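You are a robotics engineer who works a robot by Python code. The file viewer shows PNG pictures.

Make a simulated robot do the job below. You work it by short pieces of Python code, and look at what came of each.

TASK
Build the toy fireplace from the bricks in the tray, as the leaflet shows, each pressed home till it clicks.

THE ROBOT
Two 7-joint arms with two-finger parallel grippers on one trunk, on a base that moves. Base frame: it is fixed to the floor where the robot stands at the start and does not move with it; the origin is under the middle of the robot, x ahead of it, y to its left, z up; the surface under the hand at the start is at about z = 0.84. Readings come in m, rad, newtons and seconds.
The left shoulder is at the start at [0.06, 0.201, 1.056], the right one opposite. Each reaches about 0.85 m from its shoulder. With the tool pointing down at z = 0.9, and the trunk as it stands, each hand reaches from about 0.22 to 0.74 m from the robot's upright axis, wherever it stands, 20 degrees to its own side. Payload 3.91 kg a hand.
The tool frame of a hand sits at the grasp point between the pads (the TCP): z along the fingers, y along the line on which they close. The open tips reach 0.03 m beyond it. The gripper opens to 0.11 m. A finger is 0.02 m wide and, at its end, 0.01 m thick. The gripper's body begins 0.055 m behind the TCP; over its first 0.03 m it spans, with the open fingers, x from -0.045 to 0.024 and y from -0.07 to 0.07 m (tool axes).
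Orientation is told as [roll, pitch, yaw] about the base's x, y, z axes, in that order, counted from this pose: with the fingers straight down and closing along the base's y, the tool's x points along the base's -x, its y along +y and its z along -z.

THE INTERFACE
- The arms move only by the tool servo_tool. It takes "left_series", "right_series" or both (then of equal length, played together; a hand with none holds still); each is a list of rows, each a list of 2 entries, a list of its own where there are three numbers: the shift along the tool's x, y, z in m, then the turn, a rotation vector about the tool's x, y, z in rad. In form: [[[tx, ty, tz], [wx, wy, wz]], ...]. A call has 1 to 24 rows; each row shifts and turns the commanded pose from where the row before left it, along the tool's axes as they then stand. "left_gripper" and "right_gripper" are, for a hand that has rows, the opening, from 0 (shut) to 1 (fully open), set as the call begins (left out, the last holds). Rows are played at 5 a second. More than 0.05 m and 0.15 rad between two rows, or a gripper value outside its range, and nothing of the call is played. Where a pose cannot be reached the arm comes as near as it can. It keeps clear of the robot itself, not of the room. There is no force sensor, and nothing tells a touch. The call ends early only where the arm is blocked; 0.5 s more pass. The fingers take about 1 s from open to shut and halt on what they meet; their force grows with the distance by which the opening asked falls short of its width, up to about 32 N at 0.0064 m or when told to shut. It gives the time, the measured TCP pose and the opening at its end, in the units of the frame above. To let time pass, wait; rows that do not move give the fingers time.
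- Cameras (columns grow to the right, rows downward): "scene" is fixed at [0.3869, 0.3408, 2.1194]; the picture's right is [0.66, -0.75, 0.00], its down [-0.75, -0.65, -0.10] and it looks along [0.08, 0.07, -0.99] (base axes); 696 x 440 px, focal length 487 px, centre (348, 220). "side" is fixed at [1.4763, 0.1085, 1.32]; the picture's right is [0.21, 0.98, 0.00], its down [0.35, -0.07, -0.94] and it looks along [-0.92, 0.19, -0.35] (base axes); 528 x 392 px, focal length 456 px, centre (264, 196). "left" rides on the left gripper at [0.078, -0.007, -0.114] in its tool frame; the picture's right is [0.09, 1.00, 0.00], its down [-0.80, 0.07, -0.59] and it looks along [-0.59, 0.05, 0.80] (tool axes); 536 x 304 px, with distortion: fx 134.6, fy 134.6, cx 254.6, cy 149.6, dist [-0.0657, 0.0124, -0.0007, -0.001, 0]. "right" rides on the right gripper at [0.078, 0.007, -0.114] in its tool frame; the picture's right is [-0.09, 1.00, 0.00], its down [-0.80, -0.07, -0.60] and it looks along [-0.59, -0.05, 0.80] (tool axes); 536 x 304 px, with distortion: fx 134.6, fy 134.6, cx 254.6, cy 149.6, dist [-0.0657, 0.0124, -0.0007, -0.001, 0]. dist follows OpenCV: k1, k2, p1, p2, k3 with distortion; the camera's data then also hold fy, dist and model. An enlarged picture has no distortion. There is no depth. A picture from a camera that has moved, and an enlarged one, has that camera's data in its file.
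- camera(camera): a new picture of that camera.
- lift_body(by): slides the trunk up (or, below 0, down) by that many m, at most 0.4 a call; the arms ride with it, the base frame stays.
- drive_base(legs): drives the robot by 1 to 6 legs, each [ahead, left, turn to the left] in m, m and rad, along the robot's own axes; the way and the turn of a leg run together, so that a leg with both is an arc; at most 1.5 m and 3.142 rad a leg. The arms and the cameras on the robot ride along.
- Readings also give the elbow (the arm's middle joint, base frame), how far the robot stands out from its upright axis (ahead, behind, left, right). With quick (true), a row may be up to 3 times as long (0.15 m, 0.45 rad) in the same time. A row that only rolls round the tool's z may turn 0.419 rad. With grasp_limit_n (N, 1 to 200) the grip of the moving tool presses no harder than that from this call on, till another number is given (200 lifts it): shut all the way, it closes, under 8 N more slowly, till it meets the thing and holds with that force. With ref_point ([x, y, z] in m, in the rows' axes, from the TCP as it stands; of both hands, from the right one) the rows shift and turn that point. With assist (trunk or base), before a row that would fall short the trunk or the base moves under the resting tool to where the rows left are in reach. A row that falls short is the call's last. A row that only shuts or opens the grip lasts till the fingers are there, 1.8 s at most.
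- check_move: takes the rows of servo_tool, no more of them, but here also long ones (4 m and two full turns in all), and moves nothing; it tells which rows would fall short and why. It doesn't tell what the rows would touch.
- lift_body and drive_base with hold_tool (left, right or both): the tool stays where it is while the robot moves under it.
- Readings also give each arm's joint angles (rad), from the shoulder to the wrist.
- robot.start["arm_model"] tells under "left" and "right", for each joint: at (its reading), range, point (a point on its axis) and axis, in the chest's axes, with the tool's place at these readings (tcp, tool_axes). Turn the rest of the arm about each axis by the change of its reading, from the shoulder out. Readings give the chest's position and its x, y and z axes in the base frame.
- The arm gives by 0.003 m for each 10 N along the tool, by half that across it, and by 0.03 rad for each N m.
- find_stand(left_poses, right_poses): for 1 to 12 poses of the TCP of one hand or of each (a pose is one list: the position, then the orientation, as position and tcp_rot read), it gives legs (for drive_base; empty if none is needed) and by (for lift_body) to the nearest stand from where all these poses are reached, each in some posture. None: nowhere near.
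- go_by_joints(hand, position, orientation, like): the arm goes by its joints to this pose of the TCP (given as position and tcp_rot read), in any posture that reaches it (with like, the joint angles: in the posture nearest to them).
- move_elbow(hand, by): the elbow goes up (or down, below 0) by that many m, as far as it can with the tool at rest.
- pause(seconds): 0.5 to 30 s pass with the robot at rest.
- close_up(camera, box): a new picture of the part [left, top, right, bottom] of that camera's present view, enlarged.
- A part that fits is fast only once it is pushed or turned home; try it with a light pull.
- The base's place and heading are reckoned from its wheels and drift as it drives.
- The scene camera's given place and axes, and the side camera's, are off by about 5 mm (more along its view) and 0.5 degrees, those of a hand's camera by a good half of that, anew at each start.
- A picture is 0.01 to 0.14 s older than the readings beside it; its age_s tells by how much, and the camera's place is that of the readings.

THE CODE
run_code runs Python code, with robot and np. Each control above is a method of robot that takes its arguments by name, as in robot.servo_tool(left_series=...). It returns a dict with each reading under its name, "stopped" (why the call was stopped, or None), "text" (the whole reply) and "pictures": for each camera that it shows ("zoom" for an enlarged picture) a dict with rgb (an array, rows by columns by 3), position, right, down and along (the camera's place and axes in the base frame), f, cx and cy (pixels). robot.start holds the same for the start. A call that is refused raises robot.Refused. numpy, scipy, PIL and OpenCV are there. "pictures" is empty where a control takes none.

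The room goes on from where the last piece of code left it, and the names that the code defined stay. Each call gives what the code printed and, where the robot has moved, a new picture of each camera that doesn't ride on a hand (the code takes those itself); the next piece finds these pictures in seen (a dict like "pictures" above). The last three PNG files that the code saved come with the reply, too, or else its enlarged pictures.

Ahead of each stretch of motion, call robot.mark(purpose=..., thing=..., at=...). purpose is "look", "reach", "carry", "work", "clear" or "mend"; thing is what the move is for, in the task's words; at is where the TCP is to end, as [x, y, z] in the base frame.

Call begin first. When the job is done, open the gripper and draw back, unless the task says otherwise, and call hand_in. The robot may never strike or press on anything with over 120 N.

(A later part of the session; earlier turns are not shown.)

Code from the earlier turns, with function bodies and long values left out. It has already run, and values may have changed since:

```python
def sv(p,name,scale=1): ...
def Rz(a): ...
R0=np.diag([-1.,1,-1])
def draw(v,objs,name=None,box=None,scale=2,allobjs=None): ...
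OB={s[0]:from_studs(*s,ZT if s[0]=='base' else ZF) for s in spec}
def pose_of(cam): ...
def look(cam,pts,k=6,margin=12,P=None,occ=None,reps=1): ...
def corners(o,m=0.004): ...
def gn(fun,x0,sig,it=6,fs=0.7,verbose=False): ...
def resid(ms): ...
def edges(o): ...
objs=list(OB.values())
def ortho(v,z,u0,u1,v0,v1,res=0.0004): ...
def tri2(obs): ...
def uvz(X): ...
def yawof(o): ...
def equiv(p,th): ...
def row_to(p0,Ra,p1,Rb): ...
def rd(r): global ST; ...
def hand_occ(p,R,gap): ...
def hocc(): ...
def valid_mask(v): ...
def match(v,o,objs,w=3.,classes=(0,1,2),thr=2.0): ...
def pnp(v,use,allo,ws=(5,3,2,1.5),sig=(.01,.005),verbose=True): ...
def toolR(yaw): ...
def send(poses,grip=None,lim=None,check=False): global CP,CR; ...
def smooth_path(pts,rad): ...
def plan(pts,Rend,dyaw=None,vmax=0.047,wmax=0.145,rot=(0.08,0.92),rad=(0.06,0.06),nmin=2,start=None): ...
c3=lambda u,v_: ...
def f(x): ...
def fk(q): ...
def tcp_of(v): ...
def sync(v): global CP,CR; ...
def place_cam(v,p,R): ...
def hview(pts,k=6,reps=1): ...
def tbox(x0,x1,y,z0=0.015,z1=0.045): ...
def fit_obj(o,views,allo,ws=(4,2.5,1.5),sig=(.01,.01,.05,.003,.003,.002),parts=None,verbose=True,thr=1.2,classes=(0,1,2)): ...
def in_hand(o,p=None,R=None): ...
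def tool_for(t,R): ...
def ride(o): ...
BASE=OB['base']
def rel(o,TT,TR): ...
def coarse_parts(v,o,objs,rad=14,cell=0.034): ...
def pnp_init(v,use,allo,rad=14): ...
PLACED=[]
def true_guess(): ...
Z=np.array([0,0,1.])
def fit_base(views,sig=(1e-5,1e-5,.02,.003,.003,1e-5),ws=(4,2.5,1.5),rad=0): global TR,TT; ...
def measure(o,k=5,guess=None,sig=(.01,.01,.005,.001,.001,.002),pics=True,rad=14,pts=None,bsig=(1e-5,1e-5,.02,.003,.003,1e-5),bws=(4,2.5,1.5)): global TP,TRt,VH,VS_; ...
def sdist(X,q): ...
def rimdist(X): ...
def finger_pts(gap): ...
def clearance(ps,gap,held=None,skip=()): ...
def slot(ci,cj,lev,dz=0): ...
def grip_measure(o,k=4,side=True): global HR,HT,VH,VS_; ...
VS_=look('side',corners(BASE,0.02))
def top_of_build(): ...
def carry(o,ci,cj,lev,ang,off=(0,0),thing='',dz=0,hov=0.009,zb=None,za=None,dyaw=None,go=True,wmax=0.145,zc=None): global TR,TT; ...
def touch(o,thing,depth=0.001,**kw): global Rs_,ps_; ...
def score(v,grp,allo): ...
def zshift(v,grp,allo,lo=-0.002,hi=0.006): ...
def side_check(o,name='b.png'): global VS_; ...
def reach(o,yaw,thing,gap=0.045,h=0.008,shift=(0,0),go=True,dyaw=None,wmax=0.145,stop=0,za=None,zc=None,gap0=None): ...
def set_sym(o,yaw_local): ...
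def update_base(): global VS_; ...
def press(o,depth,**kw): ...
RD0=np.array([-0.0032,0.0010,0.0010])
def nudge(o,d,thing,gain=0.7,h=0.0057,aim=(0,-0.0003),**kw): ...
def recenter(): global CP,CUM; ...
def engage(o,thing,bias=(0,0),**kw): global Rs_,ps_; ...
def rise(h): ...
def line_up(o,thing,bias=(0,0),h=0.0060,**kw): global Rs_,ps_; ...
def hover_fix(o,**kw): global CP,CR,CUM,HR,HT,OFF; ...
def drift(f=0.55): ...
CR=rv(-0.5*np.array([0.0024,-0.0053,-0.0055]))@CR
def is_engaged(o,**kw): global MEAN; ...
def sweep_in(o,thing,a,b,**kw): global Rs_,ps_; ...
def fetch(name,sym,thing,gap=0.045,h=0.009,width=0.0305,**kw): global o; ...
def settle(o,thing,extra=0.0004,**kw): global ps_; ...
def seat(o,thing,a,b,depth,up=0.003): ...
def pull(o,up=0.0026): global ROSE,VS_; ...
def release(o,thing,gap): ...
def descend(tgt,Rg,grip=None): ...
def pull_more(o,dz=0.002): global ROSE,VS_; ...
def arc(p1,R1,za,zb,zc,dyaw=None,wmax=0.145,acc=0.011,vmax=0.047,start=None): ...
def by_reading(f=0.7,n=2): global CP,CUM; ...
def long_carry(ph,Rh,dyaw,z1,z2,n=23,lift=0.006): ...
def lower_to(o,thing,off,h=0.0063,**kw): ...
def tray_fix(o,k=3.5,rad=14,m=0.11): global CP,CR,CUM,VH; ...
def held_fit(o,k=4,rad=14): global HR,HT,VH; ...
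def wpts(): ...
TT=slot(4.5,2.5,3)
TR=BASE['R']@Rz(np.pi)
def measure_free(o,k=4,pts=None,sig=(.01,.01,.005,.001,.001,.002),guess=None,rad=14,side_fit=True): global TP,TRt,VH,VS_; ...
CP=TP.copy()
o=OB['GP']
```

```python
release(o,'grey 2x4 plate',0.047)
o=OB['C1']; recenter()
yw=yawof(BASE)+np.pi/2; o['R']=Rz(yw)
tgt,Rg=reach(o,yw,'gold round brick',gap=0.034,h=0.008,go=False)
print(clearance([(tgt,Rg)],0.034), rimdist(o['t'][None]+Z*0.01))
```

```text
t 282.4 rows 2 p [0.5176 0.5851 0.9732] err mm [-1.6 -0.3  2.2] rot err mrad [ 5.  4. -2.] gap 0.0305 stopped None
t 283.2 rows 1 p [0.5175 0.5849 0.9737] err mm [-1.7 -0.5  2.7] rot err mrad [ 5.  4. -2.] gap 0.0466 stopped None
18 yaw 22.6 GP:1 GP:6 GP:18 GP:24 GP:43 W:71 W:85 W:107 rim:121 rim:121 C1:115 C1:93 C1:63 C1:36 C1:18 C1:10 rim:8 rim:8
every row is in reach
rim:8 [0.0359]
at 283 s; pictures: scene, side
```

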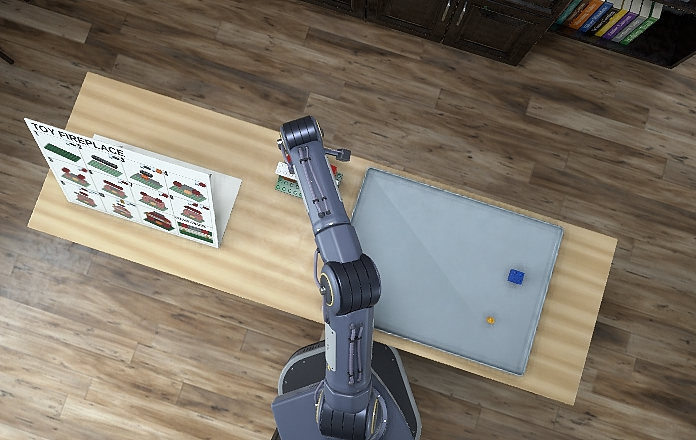

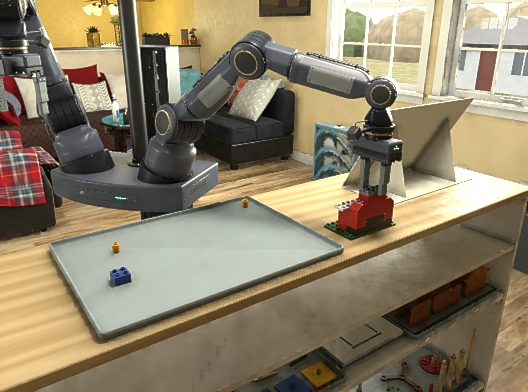

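```python
tgt,Rg=reach(o,yw,'gold round brick',gap=0.045,h=0.008,stop=0.022)
print((ST['p']-CP-RD0)*1e3)
by_reading(0.9,1)
def round_fix(o,k=6):
    """where the standing round brick is, seen from the hand; its height is that of the tray's floor"""
    global VH
    pts=np.vstack([corners(o,0.02),tbox(-0.02,0.03,0.04)])
    P=pose_of('left'); VH=look('left',pts,k=k,P=P); place_cam(VH,CP,CR); VH['occ']=hand_occ(CP,CR,ST['gap'])
    t0=o['t'].copy()
    for m in coarse_parts(VH,o,objs,rad=20):
        def fun(x):
            o['t']=t0+x; return resid([m])
        x,r,sd=gn(fun,np.zeros(3),np.array([.003,.003,.0003]),it=6,fs=2); fun(x); print('coarse',m['d'],np.round(x*1e3,1))
    fit_obj(o,[VH],objs,ws=(3,2,1.5),sig=(1e-4,1e-4,1e-4,.003,.003,.0006))
    print('moved',np.round((o['t']-t0)*1e3,2),'in tool',np.round(in_hand(o)[0]*1e3,2))
    im=draw(VH,objs,None,scale=1.6); sv((255*(im/255.)**0.9).astype(np.uint8),'a.png')
round_fix(o); update_base()
```

```text
16 yaw 22.6 GP:6 GP:9 GP:19 GP:25 GP:45 W:71 W:88 W:112 rim:121 rim:121 C1:107 C1:81 C1:51 C1:30 C1:21 rim:18
every row is in reach
t 287.3 rows 16 p [0.3151 0.3064 0.9032] err mm [-2.5  2.  -1.5] rot err mrad [ 5. -6.  2.] gap 0.045 stopped None
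q [ 0.632 -0.124 -0.616  2.412 -0.367  0.515 -0.038]
[ 0.7349  0.9813 -2.5134]
by reading mm [ 0.7  0.9 -2.3]
coarse [-9  0] [ 0.9 -1.7 -0. ]
fit C1 rot mrad [-0. -0. -0.] pos mm [ 0.03  0.05 -0.04] n [('left', 78)] med 0.33 sd [0.1  0.1  0.1  0.25 0.14 0.53]
moved [ 0.9  -1.63 -0.04] in tool [ 0.75 -2.41 57.78]
fit base rot mrad [ 0.  -0.   3.3] pos mm [ 0.63 -0.33  0.  ] n [('side', 468), ('side', 40), ('side', 66), ('side', 40)] med 0.34 sd [0.01 0.01 1.05 0.07 0.06 0.01]
base [0.4907 0.5707 0.8388] -67.18
at 287 s; pictures: scene, side, a.png
```

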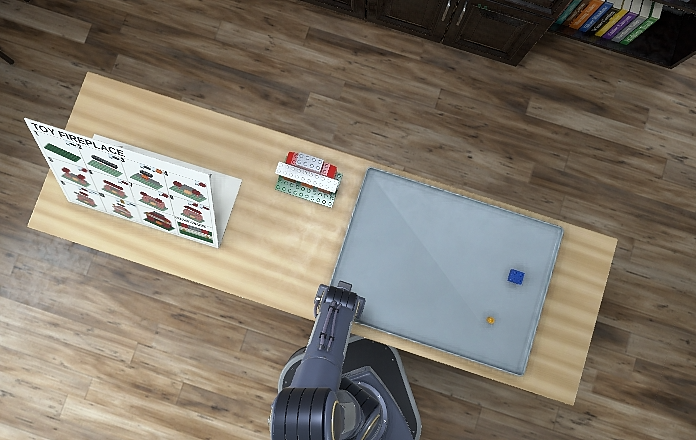

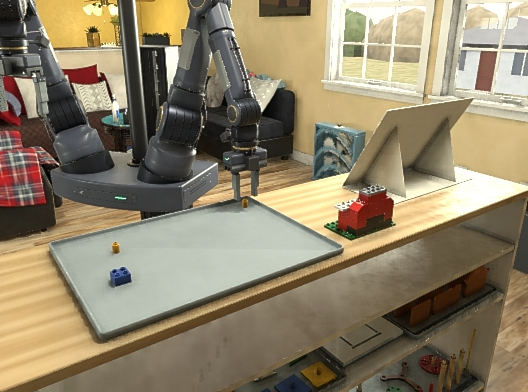

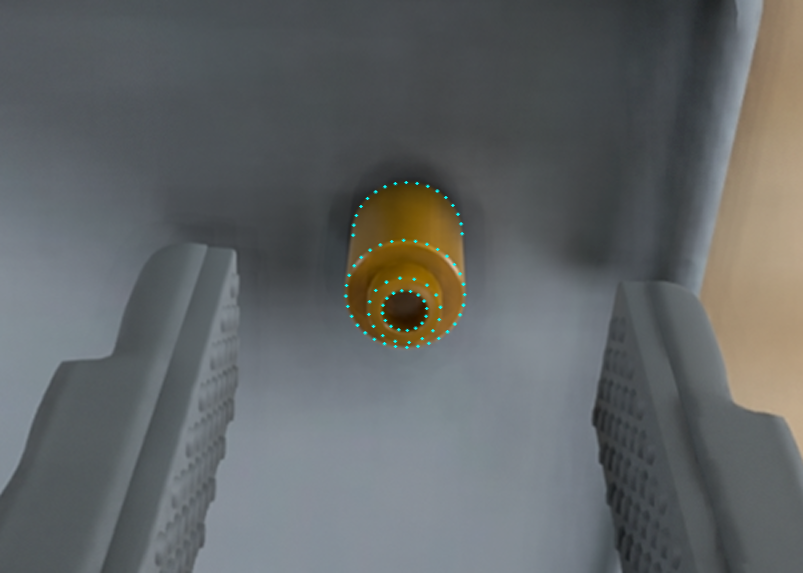

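```python
tgt=o['t']+Z*0.0375
robot.mark(purpose='reach',thing='gold round brick',at=tgt.tolist())
descend(tgt,Rg,grip=0.028)
print((ST['p']-CP-RD0)*1e3); by_reading(0.8,1)
round_fix(o); t,R=in_hand(o)
if abs(t[1])<0.0018 and abs(t[0])<0.003 and 0.0355<t[2]<0.040:
    send([(CP,CR)],grip=0)
    t[1]=-0.0001; o['t']=CP+CR@t; o['R']=CR@R0; held_fit(o,k=6)
```

```text
t 288.6 rows 5 p [0.3141 0.3024 0.8831] err mm [-4.4 -0.4  0.9] rot err mrad [ 6. -2.  0.] gap 0.0275 stopped None
[-1.1623 -1.393  -0.0691]
by reading mm [-0.9 -1.1 -0.1]
coarse [5 5] [0.5 1.3 0.1]
fit C1 rot mrad [-0.  0. -0.] pos mm [0.04 0.03 0.  ] n [('left', 79)] med 0.28 sd [0.1  0.1  0.1  0.26 0.16 0.5 ]
moved [0.54 1.37 0.07] in tool [-2.32  1.73 37.38]
t 289.6 rows 1 p [0.3143 0.3019 0.8836] err mm [-3.2  0.2  1.5] rot err mrad [ 6. -2.  0.] gap 0.0147 stopped None
[(0, 1)]
fit C1 rot mrad [0.  0.7 0. ] pos mm [-0.27 -0.08 -0.32] n [('left', 62)] med 0.31 sd [ 5.57  5.41 20.    0.48  0.28  0.95]
in hand [-2.22 -0.06 37.62] [-0.3  0.1 -0. ]
at 290 s; pictures: scene, side, a.png
```

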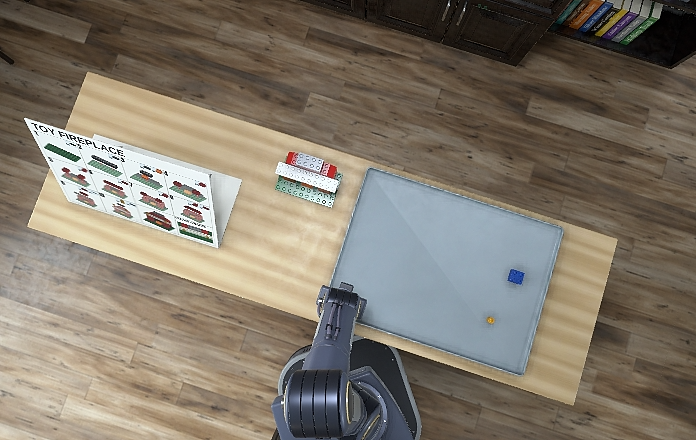

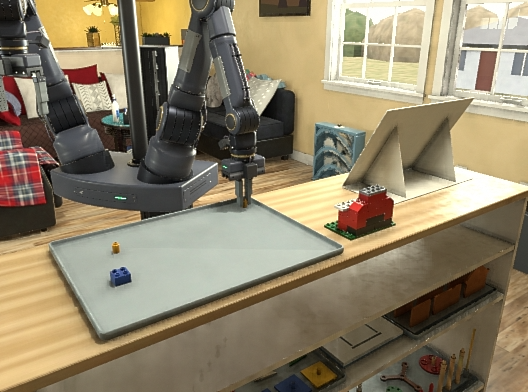

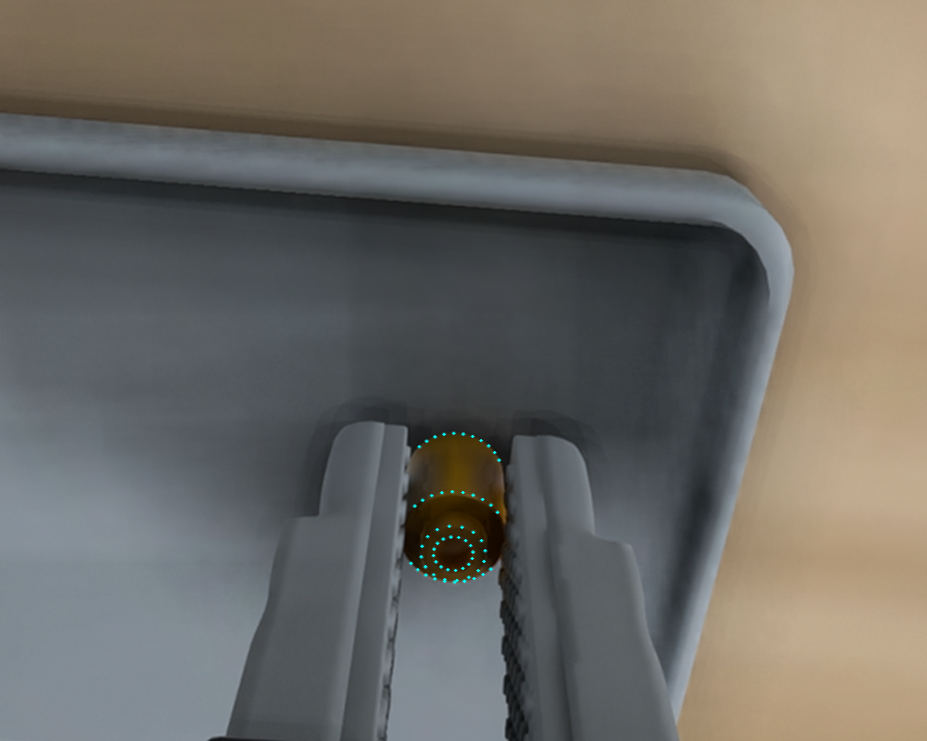

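```python
HR=R0.copy(); ride(o); recenter()
carry(o,8,2,3,np.pi/2,thing='gold round brick',dz=0.0064,hov=0.0095,zb=0.965,za=0.905,zc=0.982)
print((ST['p']-CP-RD0)*1e3)
by_reading(0.9,1)
RS=(.004,.004,1e-4,.001,.001,.0015)
d,w=hover_fix(o,sig=RS,k=6)
```

```text
13 yaw [ 0.  -0.  22.8] rim:20 rim:24 rim:40 rim:59 rim:77 rim:86 rim:88 W:71 W:42 W:26 W:19 W:9 W:5
every row is in reach
t 293.2 rows 13 p [0.4986 0.515  0.9563] err mm [-4.4 -0.2  0. ] rot err mrad [ 6. -2. -3.] gap 0.0147 stopped None
q [ 0.873  0.464 -0.688  1.311  0.278  1.11  -0.606]
[-1.1821 -1.1587 -0.9883]
by reading mm [-1.1 -1.  -0.9]
fit base rot mrad [ 0.  -0.  -0.5] pos mm [ 0.03 -0.    0.  ] n [('side', 467), ('side', 40), ('side', 66), ('side', 40)] med 0.39 sd [0.01 0.01 1.08 0.08 0.06 0.01]
pnp rot mrad [3.7125 0.4757 0.4118] pos mm [ 0.5335 -0.4098 -0.6   ] n 2035 med 0.32 sd [0.8067 0.692  0.5089 0.1669 0.1819 0.0964]
fit C1 rot mrad [-0.2  0.   0. ] pos mm [-0.43 -0.22  0.8 ] n [('left', 59), ('side', 24)] med 0.29 sd [3.8  3.71 0.1  0.13 0.13 0.2 ]
true-cmd mm [ 0.46  0.04 -0.5 ] mrad [3.7 0.5 0.4] in hand [-1.74 -0.09 36.82]
offset from seat (u,v,z) mm [ 0.59 -1.39  8.92] rot mrad [0.9 3.4 0.9]
true-raw uvz [-1.5  -1.62 -0.18]
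at 293 s; pictures: scene, side, a.png, b.png
```

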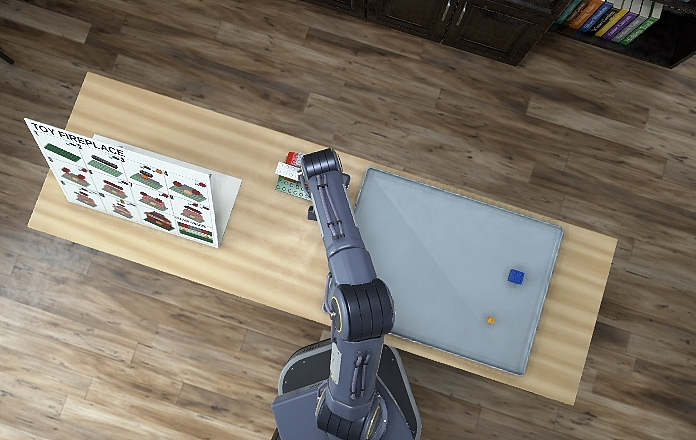

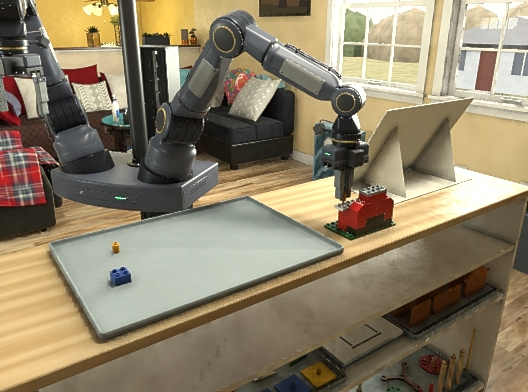

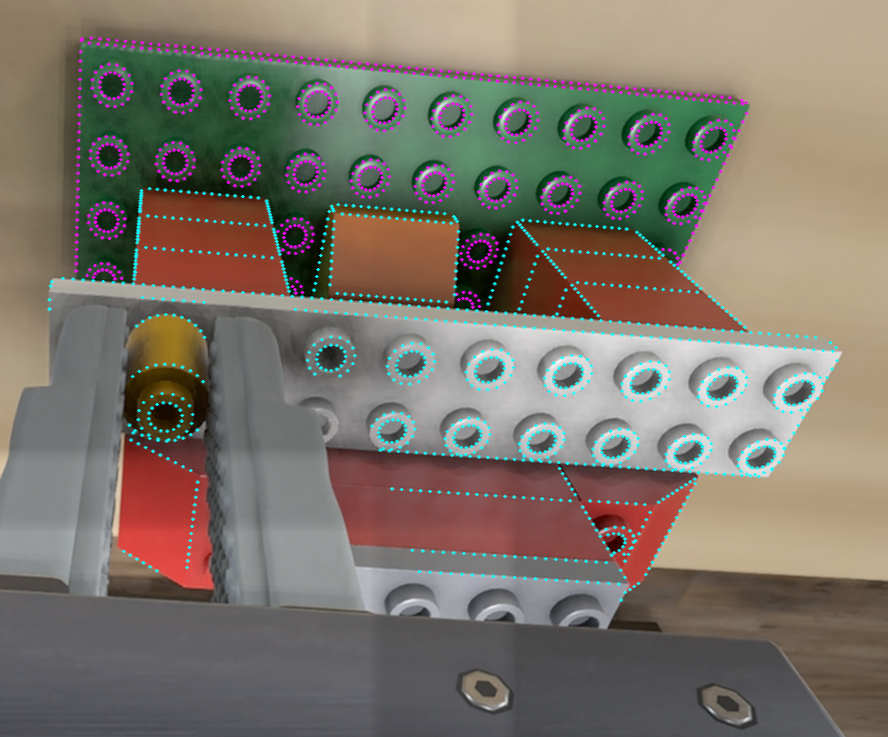

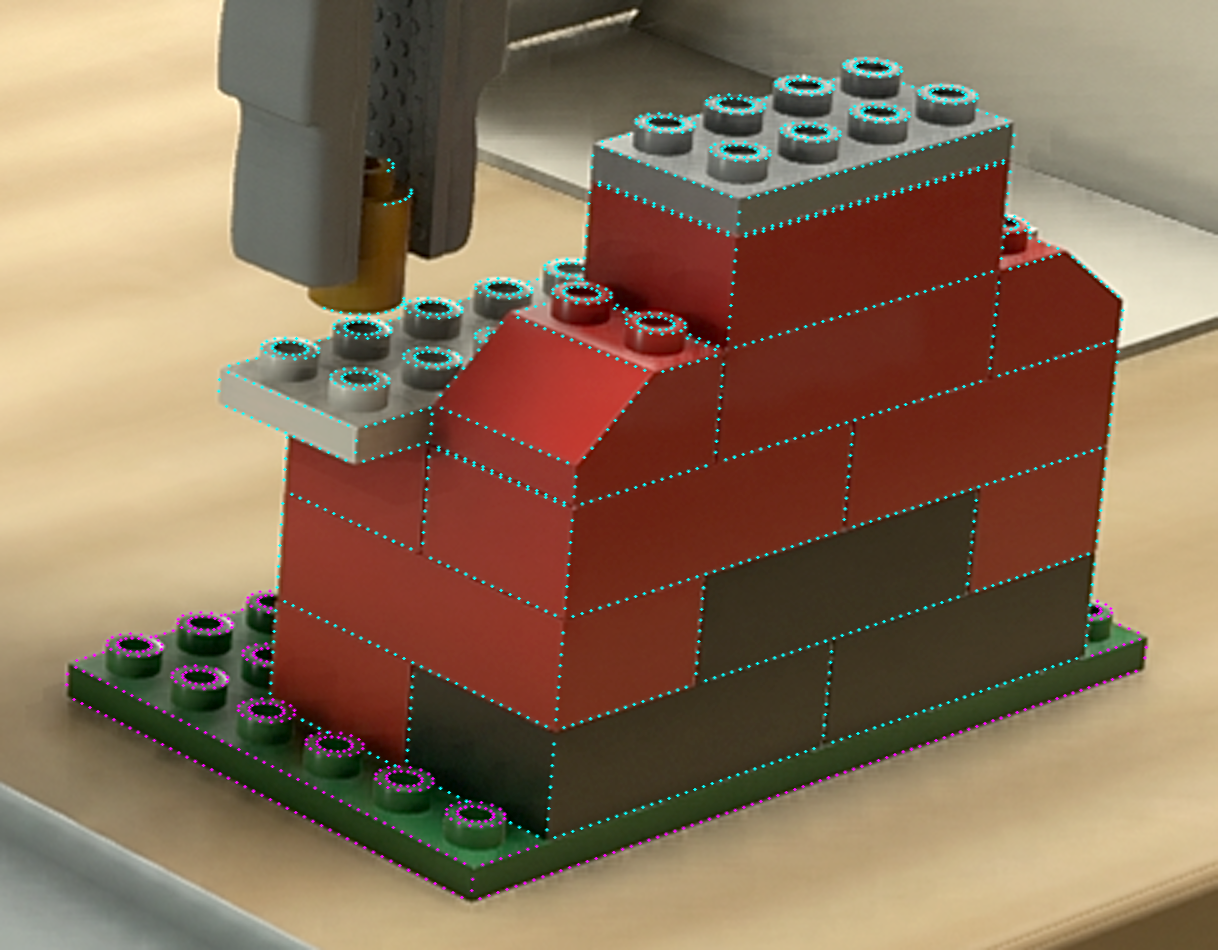

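```python
p,Rs_=tool_for(TT,TR)
robot.mark(purpose='work',thing='gold round brick',at=p.tolist())
A=p+BASE['R']@np.r_[0.0001,-0.0004,0]; B=p+BASE['R']@np.r_[0.0001,0.0002,0]
send([(A+Z*0.0068,Rs_),(A+Z*0.005,Rs_),(A*0.6+B*0.4+Z*0.0038,Rs_),(B+Z*0.003,Rs_),(B+Z*0.0018,Rs_)]); ps_=B
RS=(.004,.004,1e-4,.0006,.0006,.0005)
ok=is_engaged(o,sig=RS,k=6)
```

```text
t 294.5 rows 5 p [0.5    0.5162 0.9518] err mm [-3.6  0.9  4. ] rot err mrad [ 5.  0. -3.] gap 0.0147 stopped None
fit base rot mrad [ 0.  -0.   0.6] pos mm [ 0.06 -0.    0.  ] n [('side', 470), ('side', 40), ('side', 66), ('side', 40)] med 0.39 sd [0.01 0.01 1.08 0.08 0.06 0.01]
pnp rot mrad [ 0.7325 -0.6476  0.5647] pos mm [-0.1106 -0.1253 -1.6151] n 2037 med 0.34 sd [0.7817 0.6783 0.5007 0.1596 0.1713 0.0926]
fit C1 rot mrad [-0.1  0.   0. ] pos mm [-0.04 -0.02  0.08] n [('left', 59), ('side', 23)] med 0.45 sd [3.8  3.7  0.1  0.13 0.12 0.21]
true-cmd mm [0.08 0.   1.07] mrad [3.4 1.7 1.4] in hand [-1.69 -0.09 36.75]
offset from seat (u,v,z) mm [-0.05  0.13  2.95] rot mrad [-0.3  3.7  0.8]
true-raw uvz [-1.47 -1.54  0.89]
engaged True
at 294 s; pictures: scene, side, a.png, b.png
```

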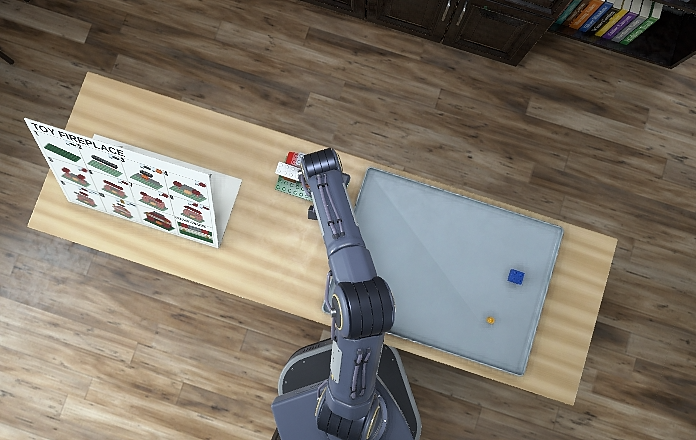

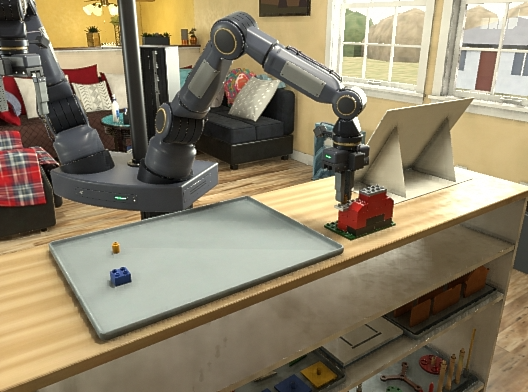

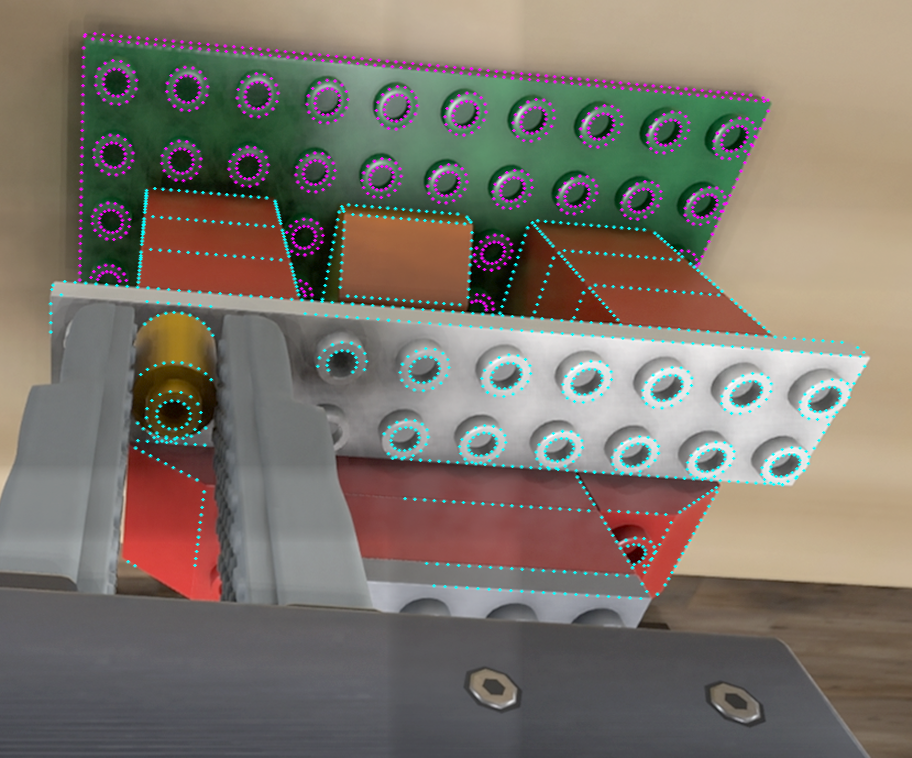

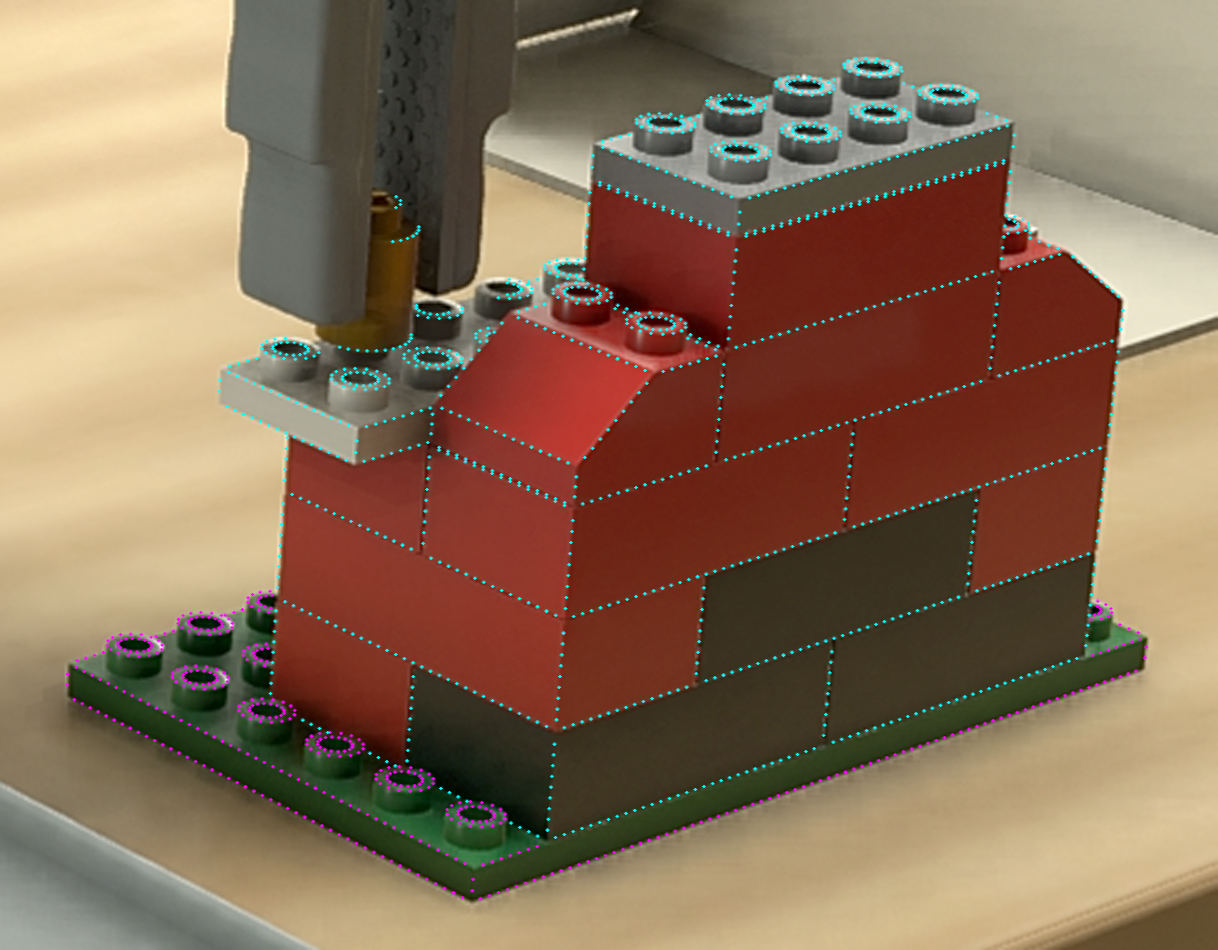

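```python
ok=press(o,0.0045,sig=RS,k=6)
```

```text
t 295.0 rows 2 p [0.5003 0.5166 0.9473] err mm [-3.3  1.3  5.8] rot err mrad [ 3. -5.  0.] gap 0.0147 stopped None
drop mm 4.5
fit base rot mrad [ 0.  -0.  -0.2] pos mm [ 0.04 -0.07  0.  ] n [('side', 467), ('side', 40), ('side', 66), ('side', 40)] med 0.37 sd [0.01 0.01 1.07 0.08 0.06 0.01]
pnp rot mrad [ 2.264   1.272  -2.8839] pos mm [-0.5389 -0.5721  0.1834] n 2003 med 0.34 sd [0.791  0.6865 0.5062 0.161  0.1704 0.0953]
fit C1 rot mrad [-0.3  0.  -0. ] pos mm [0.02 0.03 0.07] n [('left', 58), ('side', 19)] med 0.4 sd [3.82 3.71 0.1  0.13 0.12 0.21]
true-cmd mm [-0.13 -0.12  4.59] mrad [ 2.8 -1.6  1. ] in hand [-1.76 -0.08 36.75]
offset from seat (u,v,z) mm [-0.04  0.07  0.17] rot mrad [2.4 1.8 0.6]
home True
at 295 s; pictures: scene, side, a.png, b.png
```

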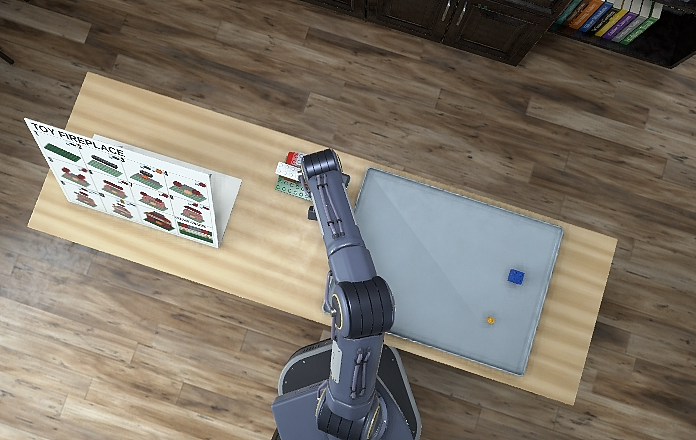

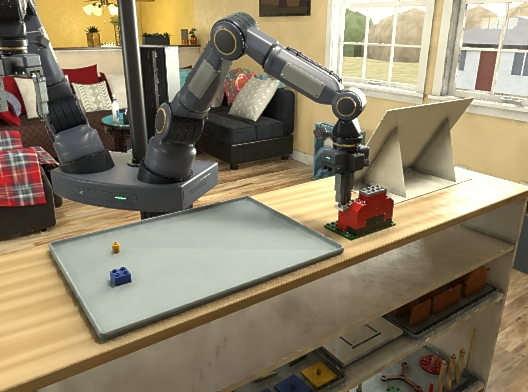

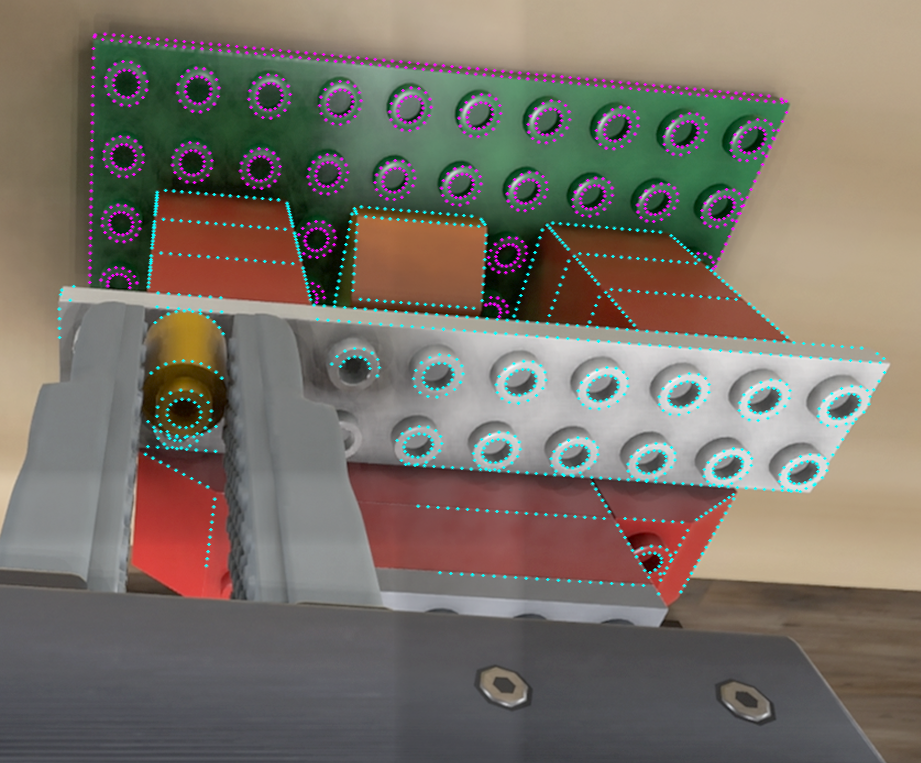

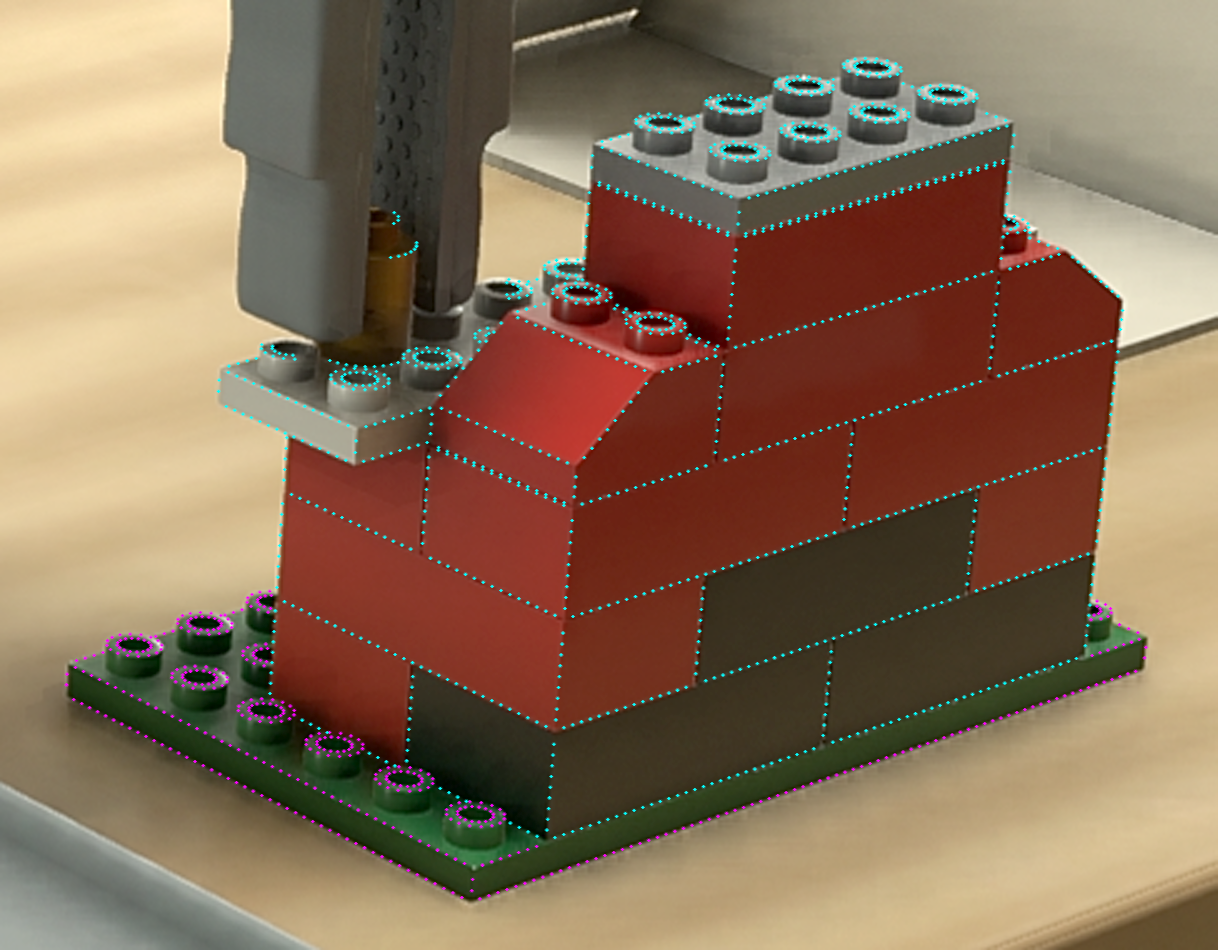

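```python
def light_pull(o,thing,up=0.0035):
    robot.mark(purpose='work',thing=thing,at=(ps_+Z*up).tolist())
    send([(ps_+Z*(CP-ps_)[2]*0.6,Rs_),(ps_-Z*0.001,Rs_)],grip=0,lim=1.0)
    send([(ps_+Z*up*0.35,Rs_),(ps_+Z*up*0.8,Rs_),(ps_+Z*up,Rs_)])
    o['t']=TT.copy(); o['R']=TR.copy()
    global VS_
    p,R=true_guess()
    VS_=look('side',np.vstack([corners(BASE),corners(o,0.01)]+[corners(q) for q in PLACED]),occ=hand_occ(p,R,ST['gap']))
    a=zshift(VS_,[BASE]+PLACED,objs); b=zshift(VS_,[o],objs); print('side view: build rose',a,'brick',b)
    sv((255*(VS_['rgb']/255.)**0.6).astype(np.uint8),'c.png',2.5)
    return a,b
a,b=light_pull(o,'gold round brick')
d,w=measure_free(o,k=6,sig=(.004,.004,1e-4,.0006,.0006,.002)); print('in tool',np.round(in_hand(o,TP,TRt)[0]*1e3,2))
```

```text
t 296.2 rows 2 p [0.4999 0.5171 0.9473] err mm [-3.7  1.8  2.3] rot err mrad [ 3. -6.  2.] gap 0.0155 stopped None
t 297.0 rows 3 p [0.5    0.5172 0.9516] err mm [-3.6  1.9  2.1] rot err mrad [ 3. -4.  0.] gap 0.0155 stopped None
side view: build rose (np.float64(1.8), np.float64(0.8), 2.59) brick (np.float64(2.6), np.float64(1.0), 2.76)
fit base rot mrad [ 0.  -0.  -1.1] pos mm [-1.21  0.59  0.  ] n [('side', 404), ('side', 40), ('side', 63), ('side', 38)] med 0.74 sd [0.01 0.01 1.56 0.12 0.1  0.01]
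pnp rot mrad [17.2514  0.4867 -3.0591] pos mm [-1.5707 -2.8061 -4.7396] n 2004 med 0.34 sd [0.7821 0.7019 0.511  0.1627 0.1671 0.0975]
fit C1 rot mrad [-0.2 -0.1 -0. ] pos mm [-0.3   0.31 -0.48] n [('left', 47), ('side', 16)] med 0.55 sd [3.97 3.97 0.1  0.24 0.17 0.41]
true-cmd mm [-1.37 -0.08 -3.4 ] mrad [17.4 -1.5  0.8]
offset from seat (u,v,z) mm [ 0.61  0.8  -0.48] rot mrad [ 0.1 -0.2  1.1]
in tool [-2.46 -0.73 37.42]
at 297 s; pictures: scene, side, c.png, a.png, b.png
```

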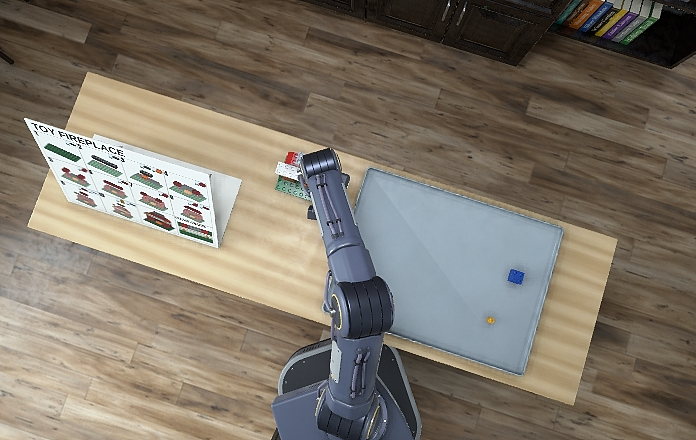

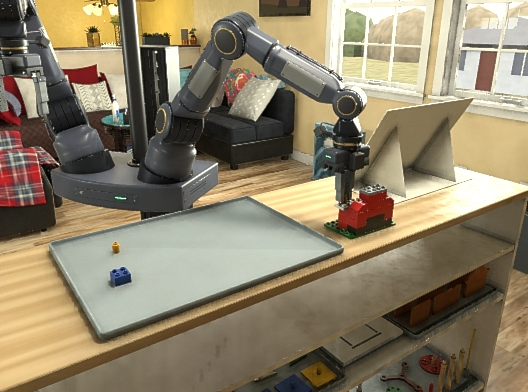

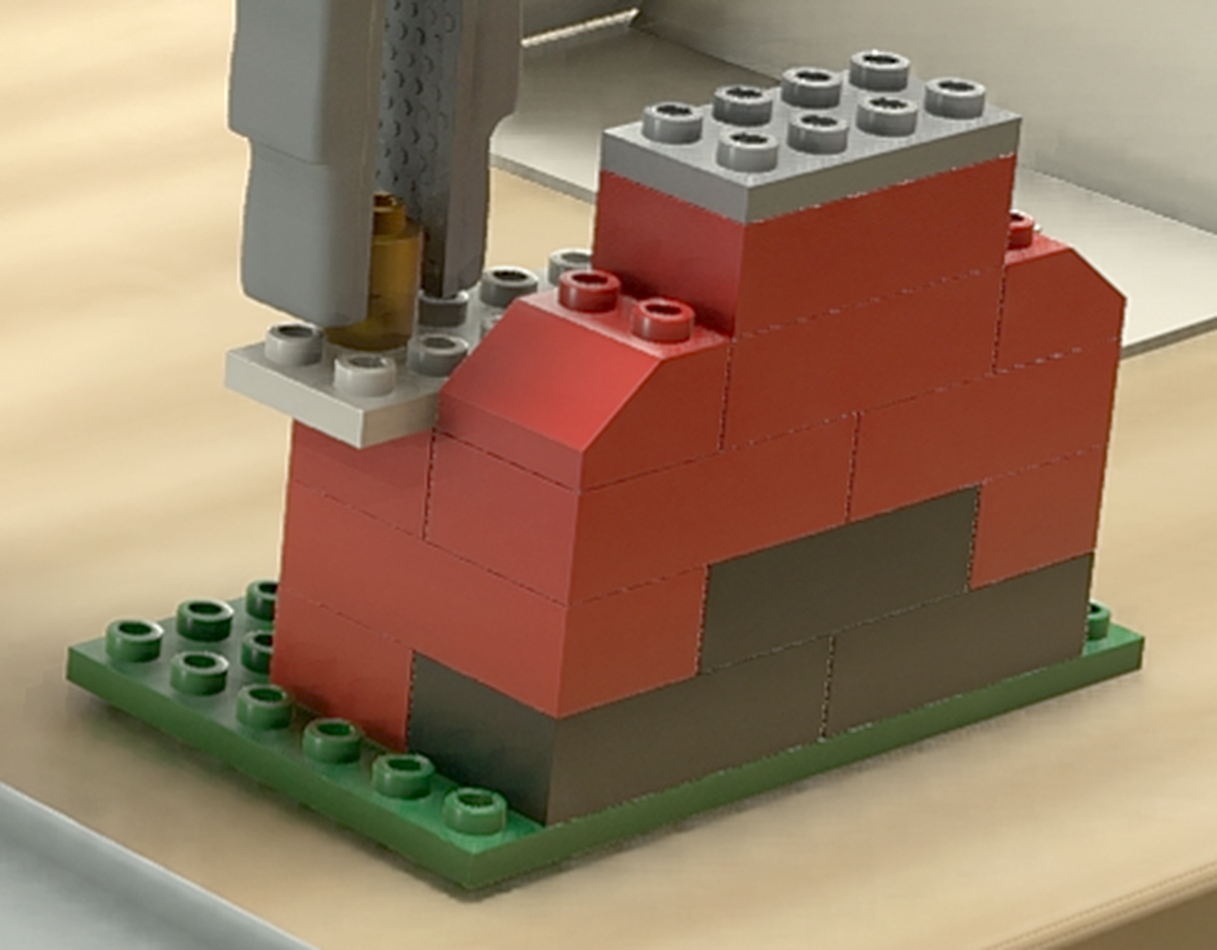

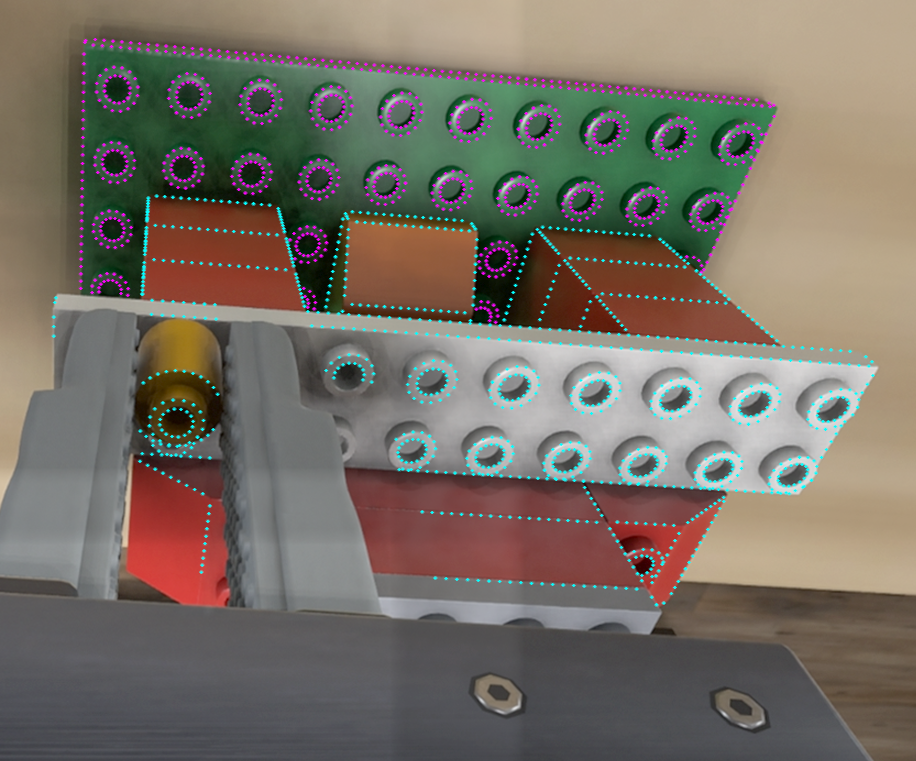

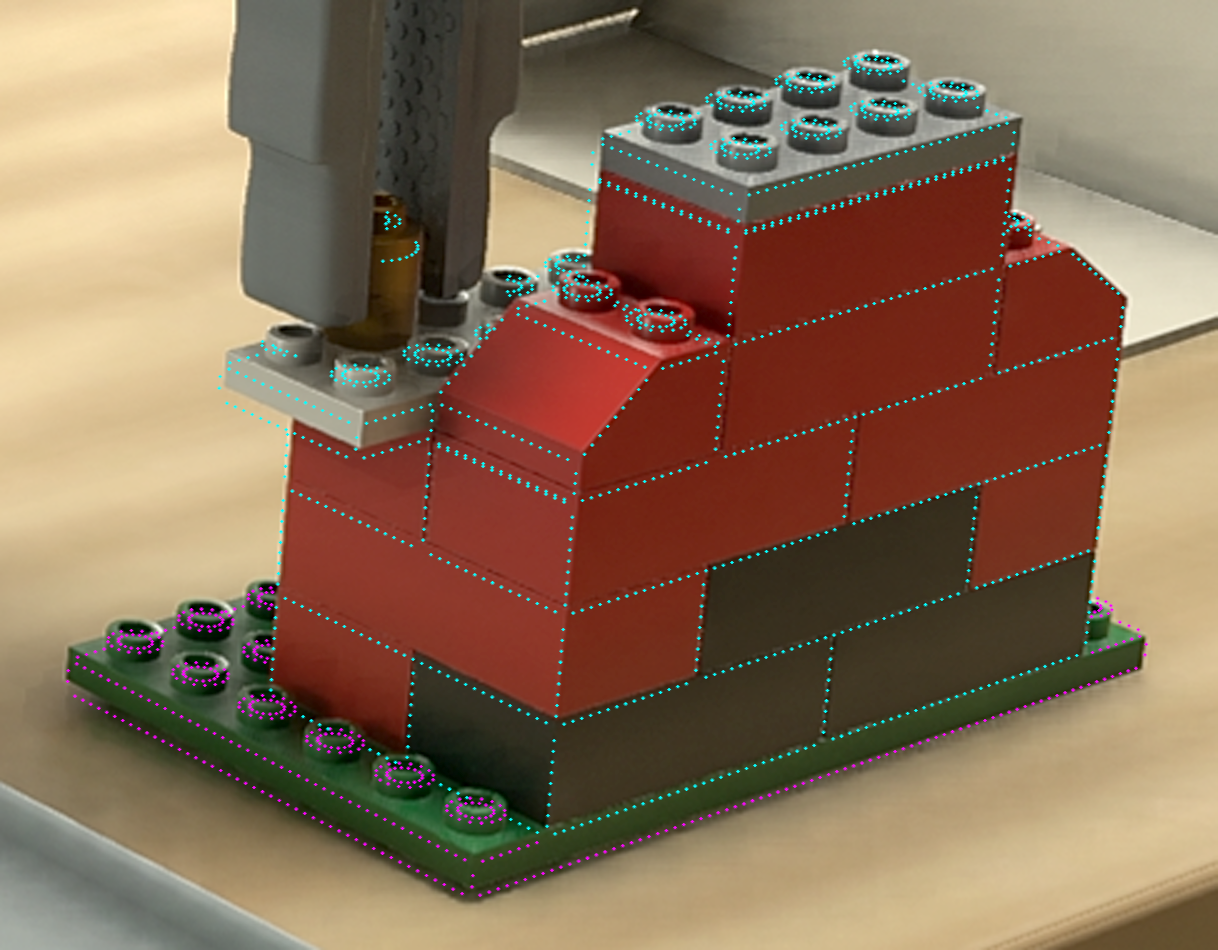

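```python
def let_go(o,thing,gap,dz):
    robot.mark(purpose='clear',thing=thing,at=(ps_+Z*0.03).tolist())
    send([(CP-Z*dz*0.7,Rs_),(CP-Z*dz,Rs_)])
    send([(CP,CR)],grip=gap,lim=200)
    o['t']=TT.copy(); o['R']=TR.copy(); PLACED.append(o)
let_go(o,'gold round brick',0.032,0.004)
update_base()
o=OB['C2']; recenter()
yw=yawof(BASE)+np.pi/2; o['R']=Rz(yw)
tgt,Rg=reach(o,yw,'gold round brick',gap=0.032,h=0.008,stop=0.022,za=0.97,zc=0.985)
print((ST['p']-CP-RD0)*1e3)
by_reading(0.9,1); round_fix(o); update_base()
```

```text
t 297.6 rows 2 p [0.4997 0.5165 0.9459] err mm [-3.9  1.2  0.4] rot err mrad [ 2. -9.  0.] gap 0.0155 stopped None
t 298.4 rows 1 p [0.4982 0.5174 0.9464] err mm [-5.4  2.1  0.9] rot err mrad [ 1. -4.  1.] gap 0.0322 stopped None
fit base rot mrad [ 0.  -0.   6.1] pos mm [ 0.28 -0.66  0.  ] n [('side', 471), ('side', 40), ('side', 66), ('side', 40)] med 0.37 sd [0.01 0.01 1.06 0.08 0.06 0.01]
base [0.4911 0.5715 0.8388] -66.9
18 yaw 23.1 W:8 C1:9 C1:15 C1:23 C1:53 W:89 rim:110 rim:135 rim:167 C2:190 C2:152 C2:118 C2:92 C2:70 C2:46 C2:26 C2:16 C2:13
every row is in reach
t 302.9 rows 18 p [ 0.5221 -0.0191  0.9034] err mm [-3.8  1.9 -1.3] rot err mrad [ 7. -0.  3.] gap 0.0322 stopped None
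q [-0.225  0.59  -0.38   1.798 -0.213  0.766  1.   ]
[-0.634   0.8573 -2.3134]
by reading mm [-0.6  0.8 -2.1]
coarse [-2  6] [1.4 0.3 0.1]
fit C2 rot mrad [-0. -0.  0.] pos mm [-0.31 -0.02 -0.04] n [('left', 77)] med 0.24 sd [0.1  0.1  0.1  0.25 0.15 0.53]
moved [1.1  0.23 0.01] in tool [-1.33 -1.15 57.9 ]
fit base rot mrad [ 0. -0.  0.] pos mm [0.52 0.09 0.  ] n [('side', 469), ('side', 40), ('side', 66), ('side', 40)] med 0.36 sd [0.01 0.01 1.06 0.07 0.06 0.01]
base [0.4911 0.5715 0.8388] -66.9
at 303 s; pictures: scene, side, a.png
```

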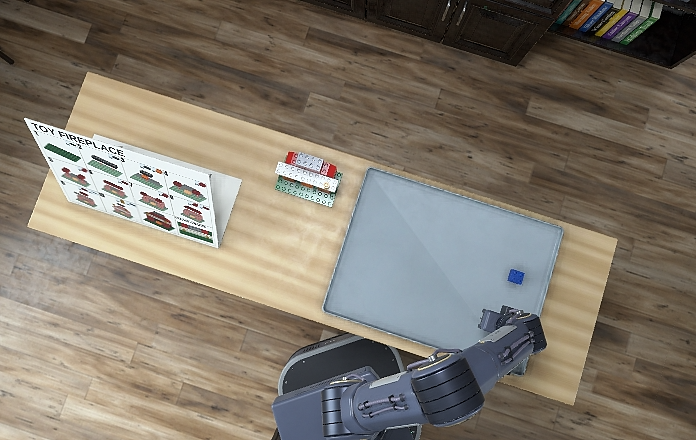

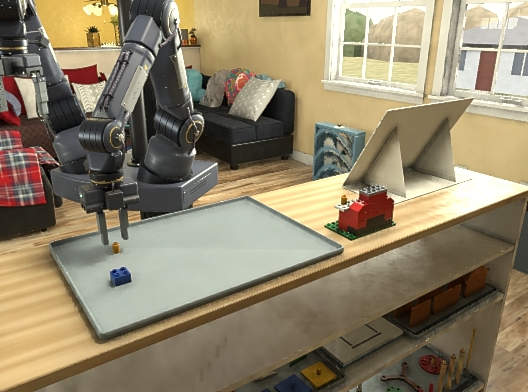

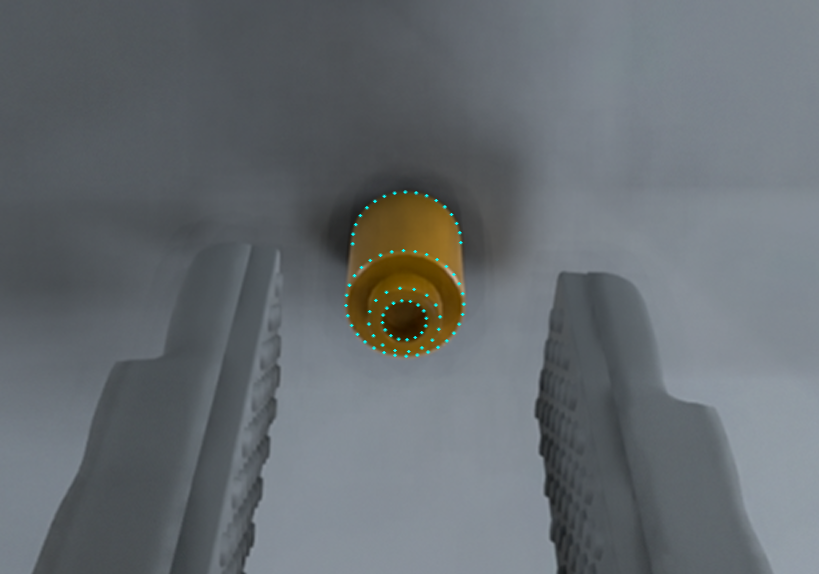

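```python
tgt=o['t']+Z*0.038
robot.mark(purpose='reach',thing='gold round brick',at=tgt.tolist())
descend(tgt,Rg)
print((ST['p']-CP-RD0)*1e3); by_reading(0.8,1)
round_fix(o); t,R=in_hand(o)
if abs(t[1])<0.0019 and abs(t[0])<0.0035 and 0.0362<t[2]<0.041:
    send([(CP,CR)],grip=0,lim=200)
    t[1]=-0.0001; o['t']=CP+CR@t; o['R']=CR@R0; held_fit(o,k=6)
    VS_=look('side',np.vstack([corners(o,0.025),tbox(-0.02,0.02,0.03,-0.01,0.04)]),occ=hand_occ(CP,CR,ST['gap']))
    sv((255*(draw(VS_,[o],None,scale=3.5)/255.)**0.75).astype(np.uint8),'b.png')
```

```text
t 304.2 rows 5 p [ 0.5261 -0.0204  0.884 ] err mm [-0.9  0.3  1.3] rot err mrad [ 7. -0.  3.] gap 0.0322 stopped None
[ 2.262  -0.6774  0.2723]
by reading mm [ 1.8 -0.5  0.2]
coarse [-5  5] [ 1.4 -0.4  0.1]
fit C2 rot mrad [-0.  0.  0.] pos mm [-0.4   0.13  0.05] n [('left', 78)] med 0.26 sd [0.1  0.1  0.1  0.25 0.15 0.5 ]
moved [ 0.97 -0.22  0.12] in tool [ 0.65  0.63 38.1 ]
t 305.2 rows 1 p [ 0.5256 -0.0205  0.8842] err mm [-3.2  0.8  1.3] rot err mrad [ 7. -0.  3.] gap 0.0144 stopped None
[(0, 3)]
fit C2 rot mrad [-0.4  0.4 -0. ] pos mm [-0.22  0.01 -0.02] n [('left', 61)] med 0.29 sd [ 5.55  5.29 20.    0.47  0.26  0.95]
in hand [ 0.3   0.03 37.91] [ 0.2 -0.9  0. ]
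at 305 s; pictures: scene, side, a.png, b.png
```

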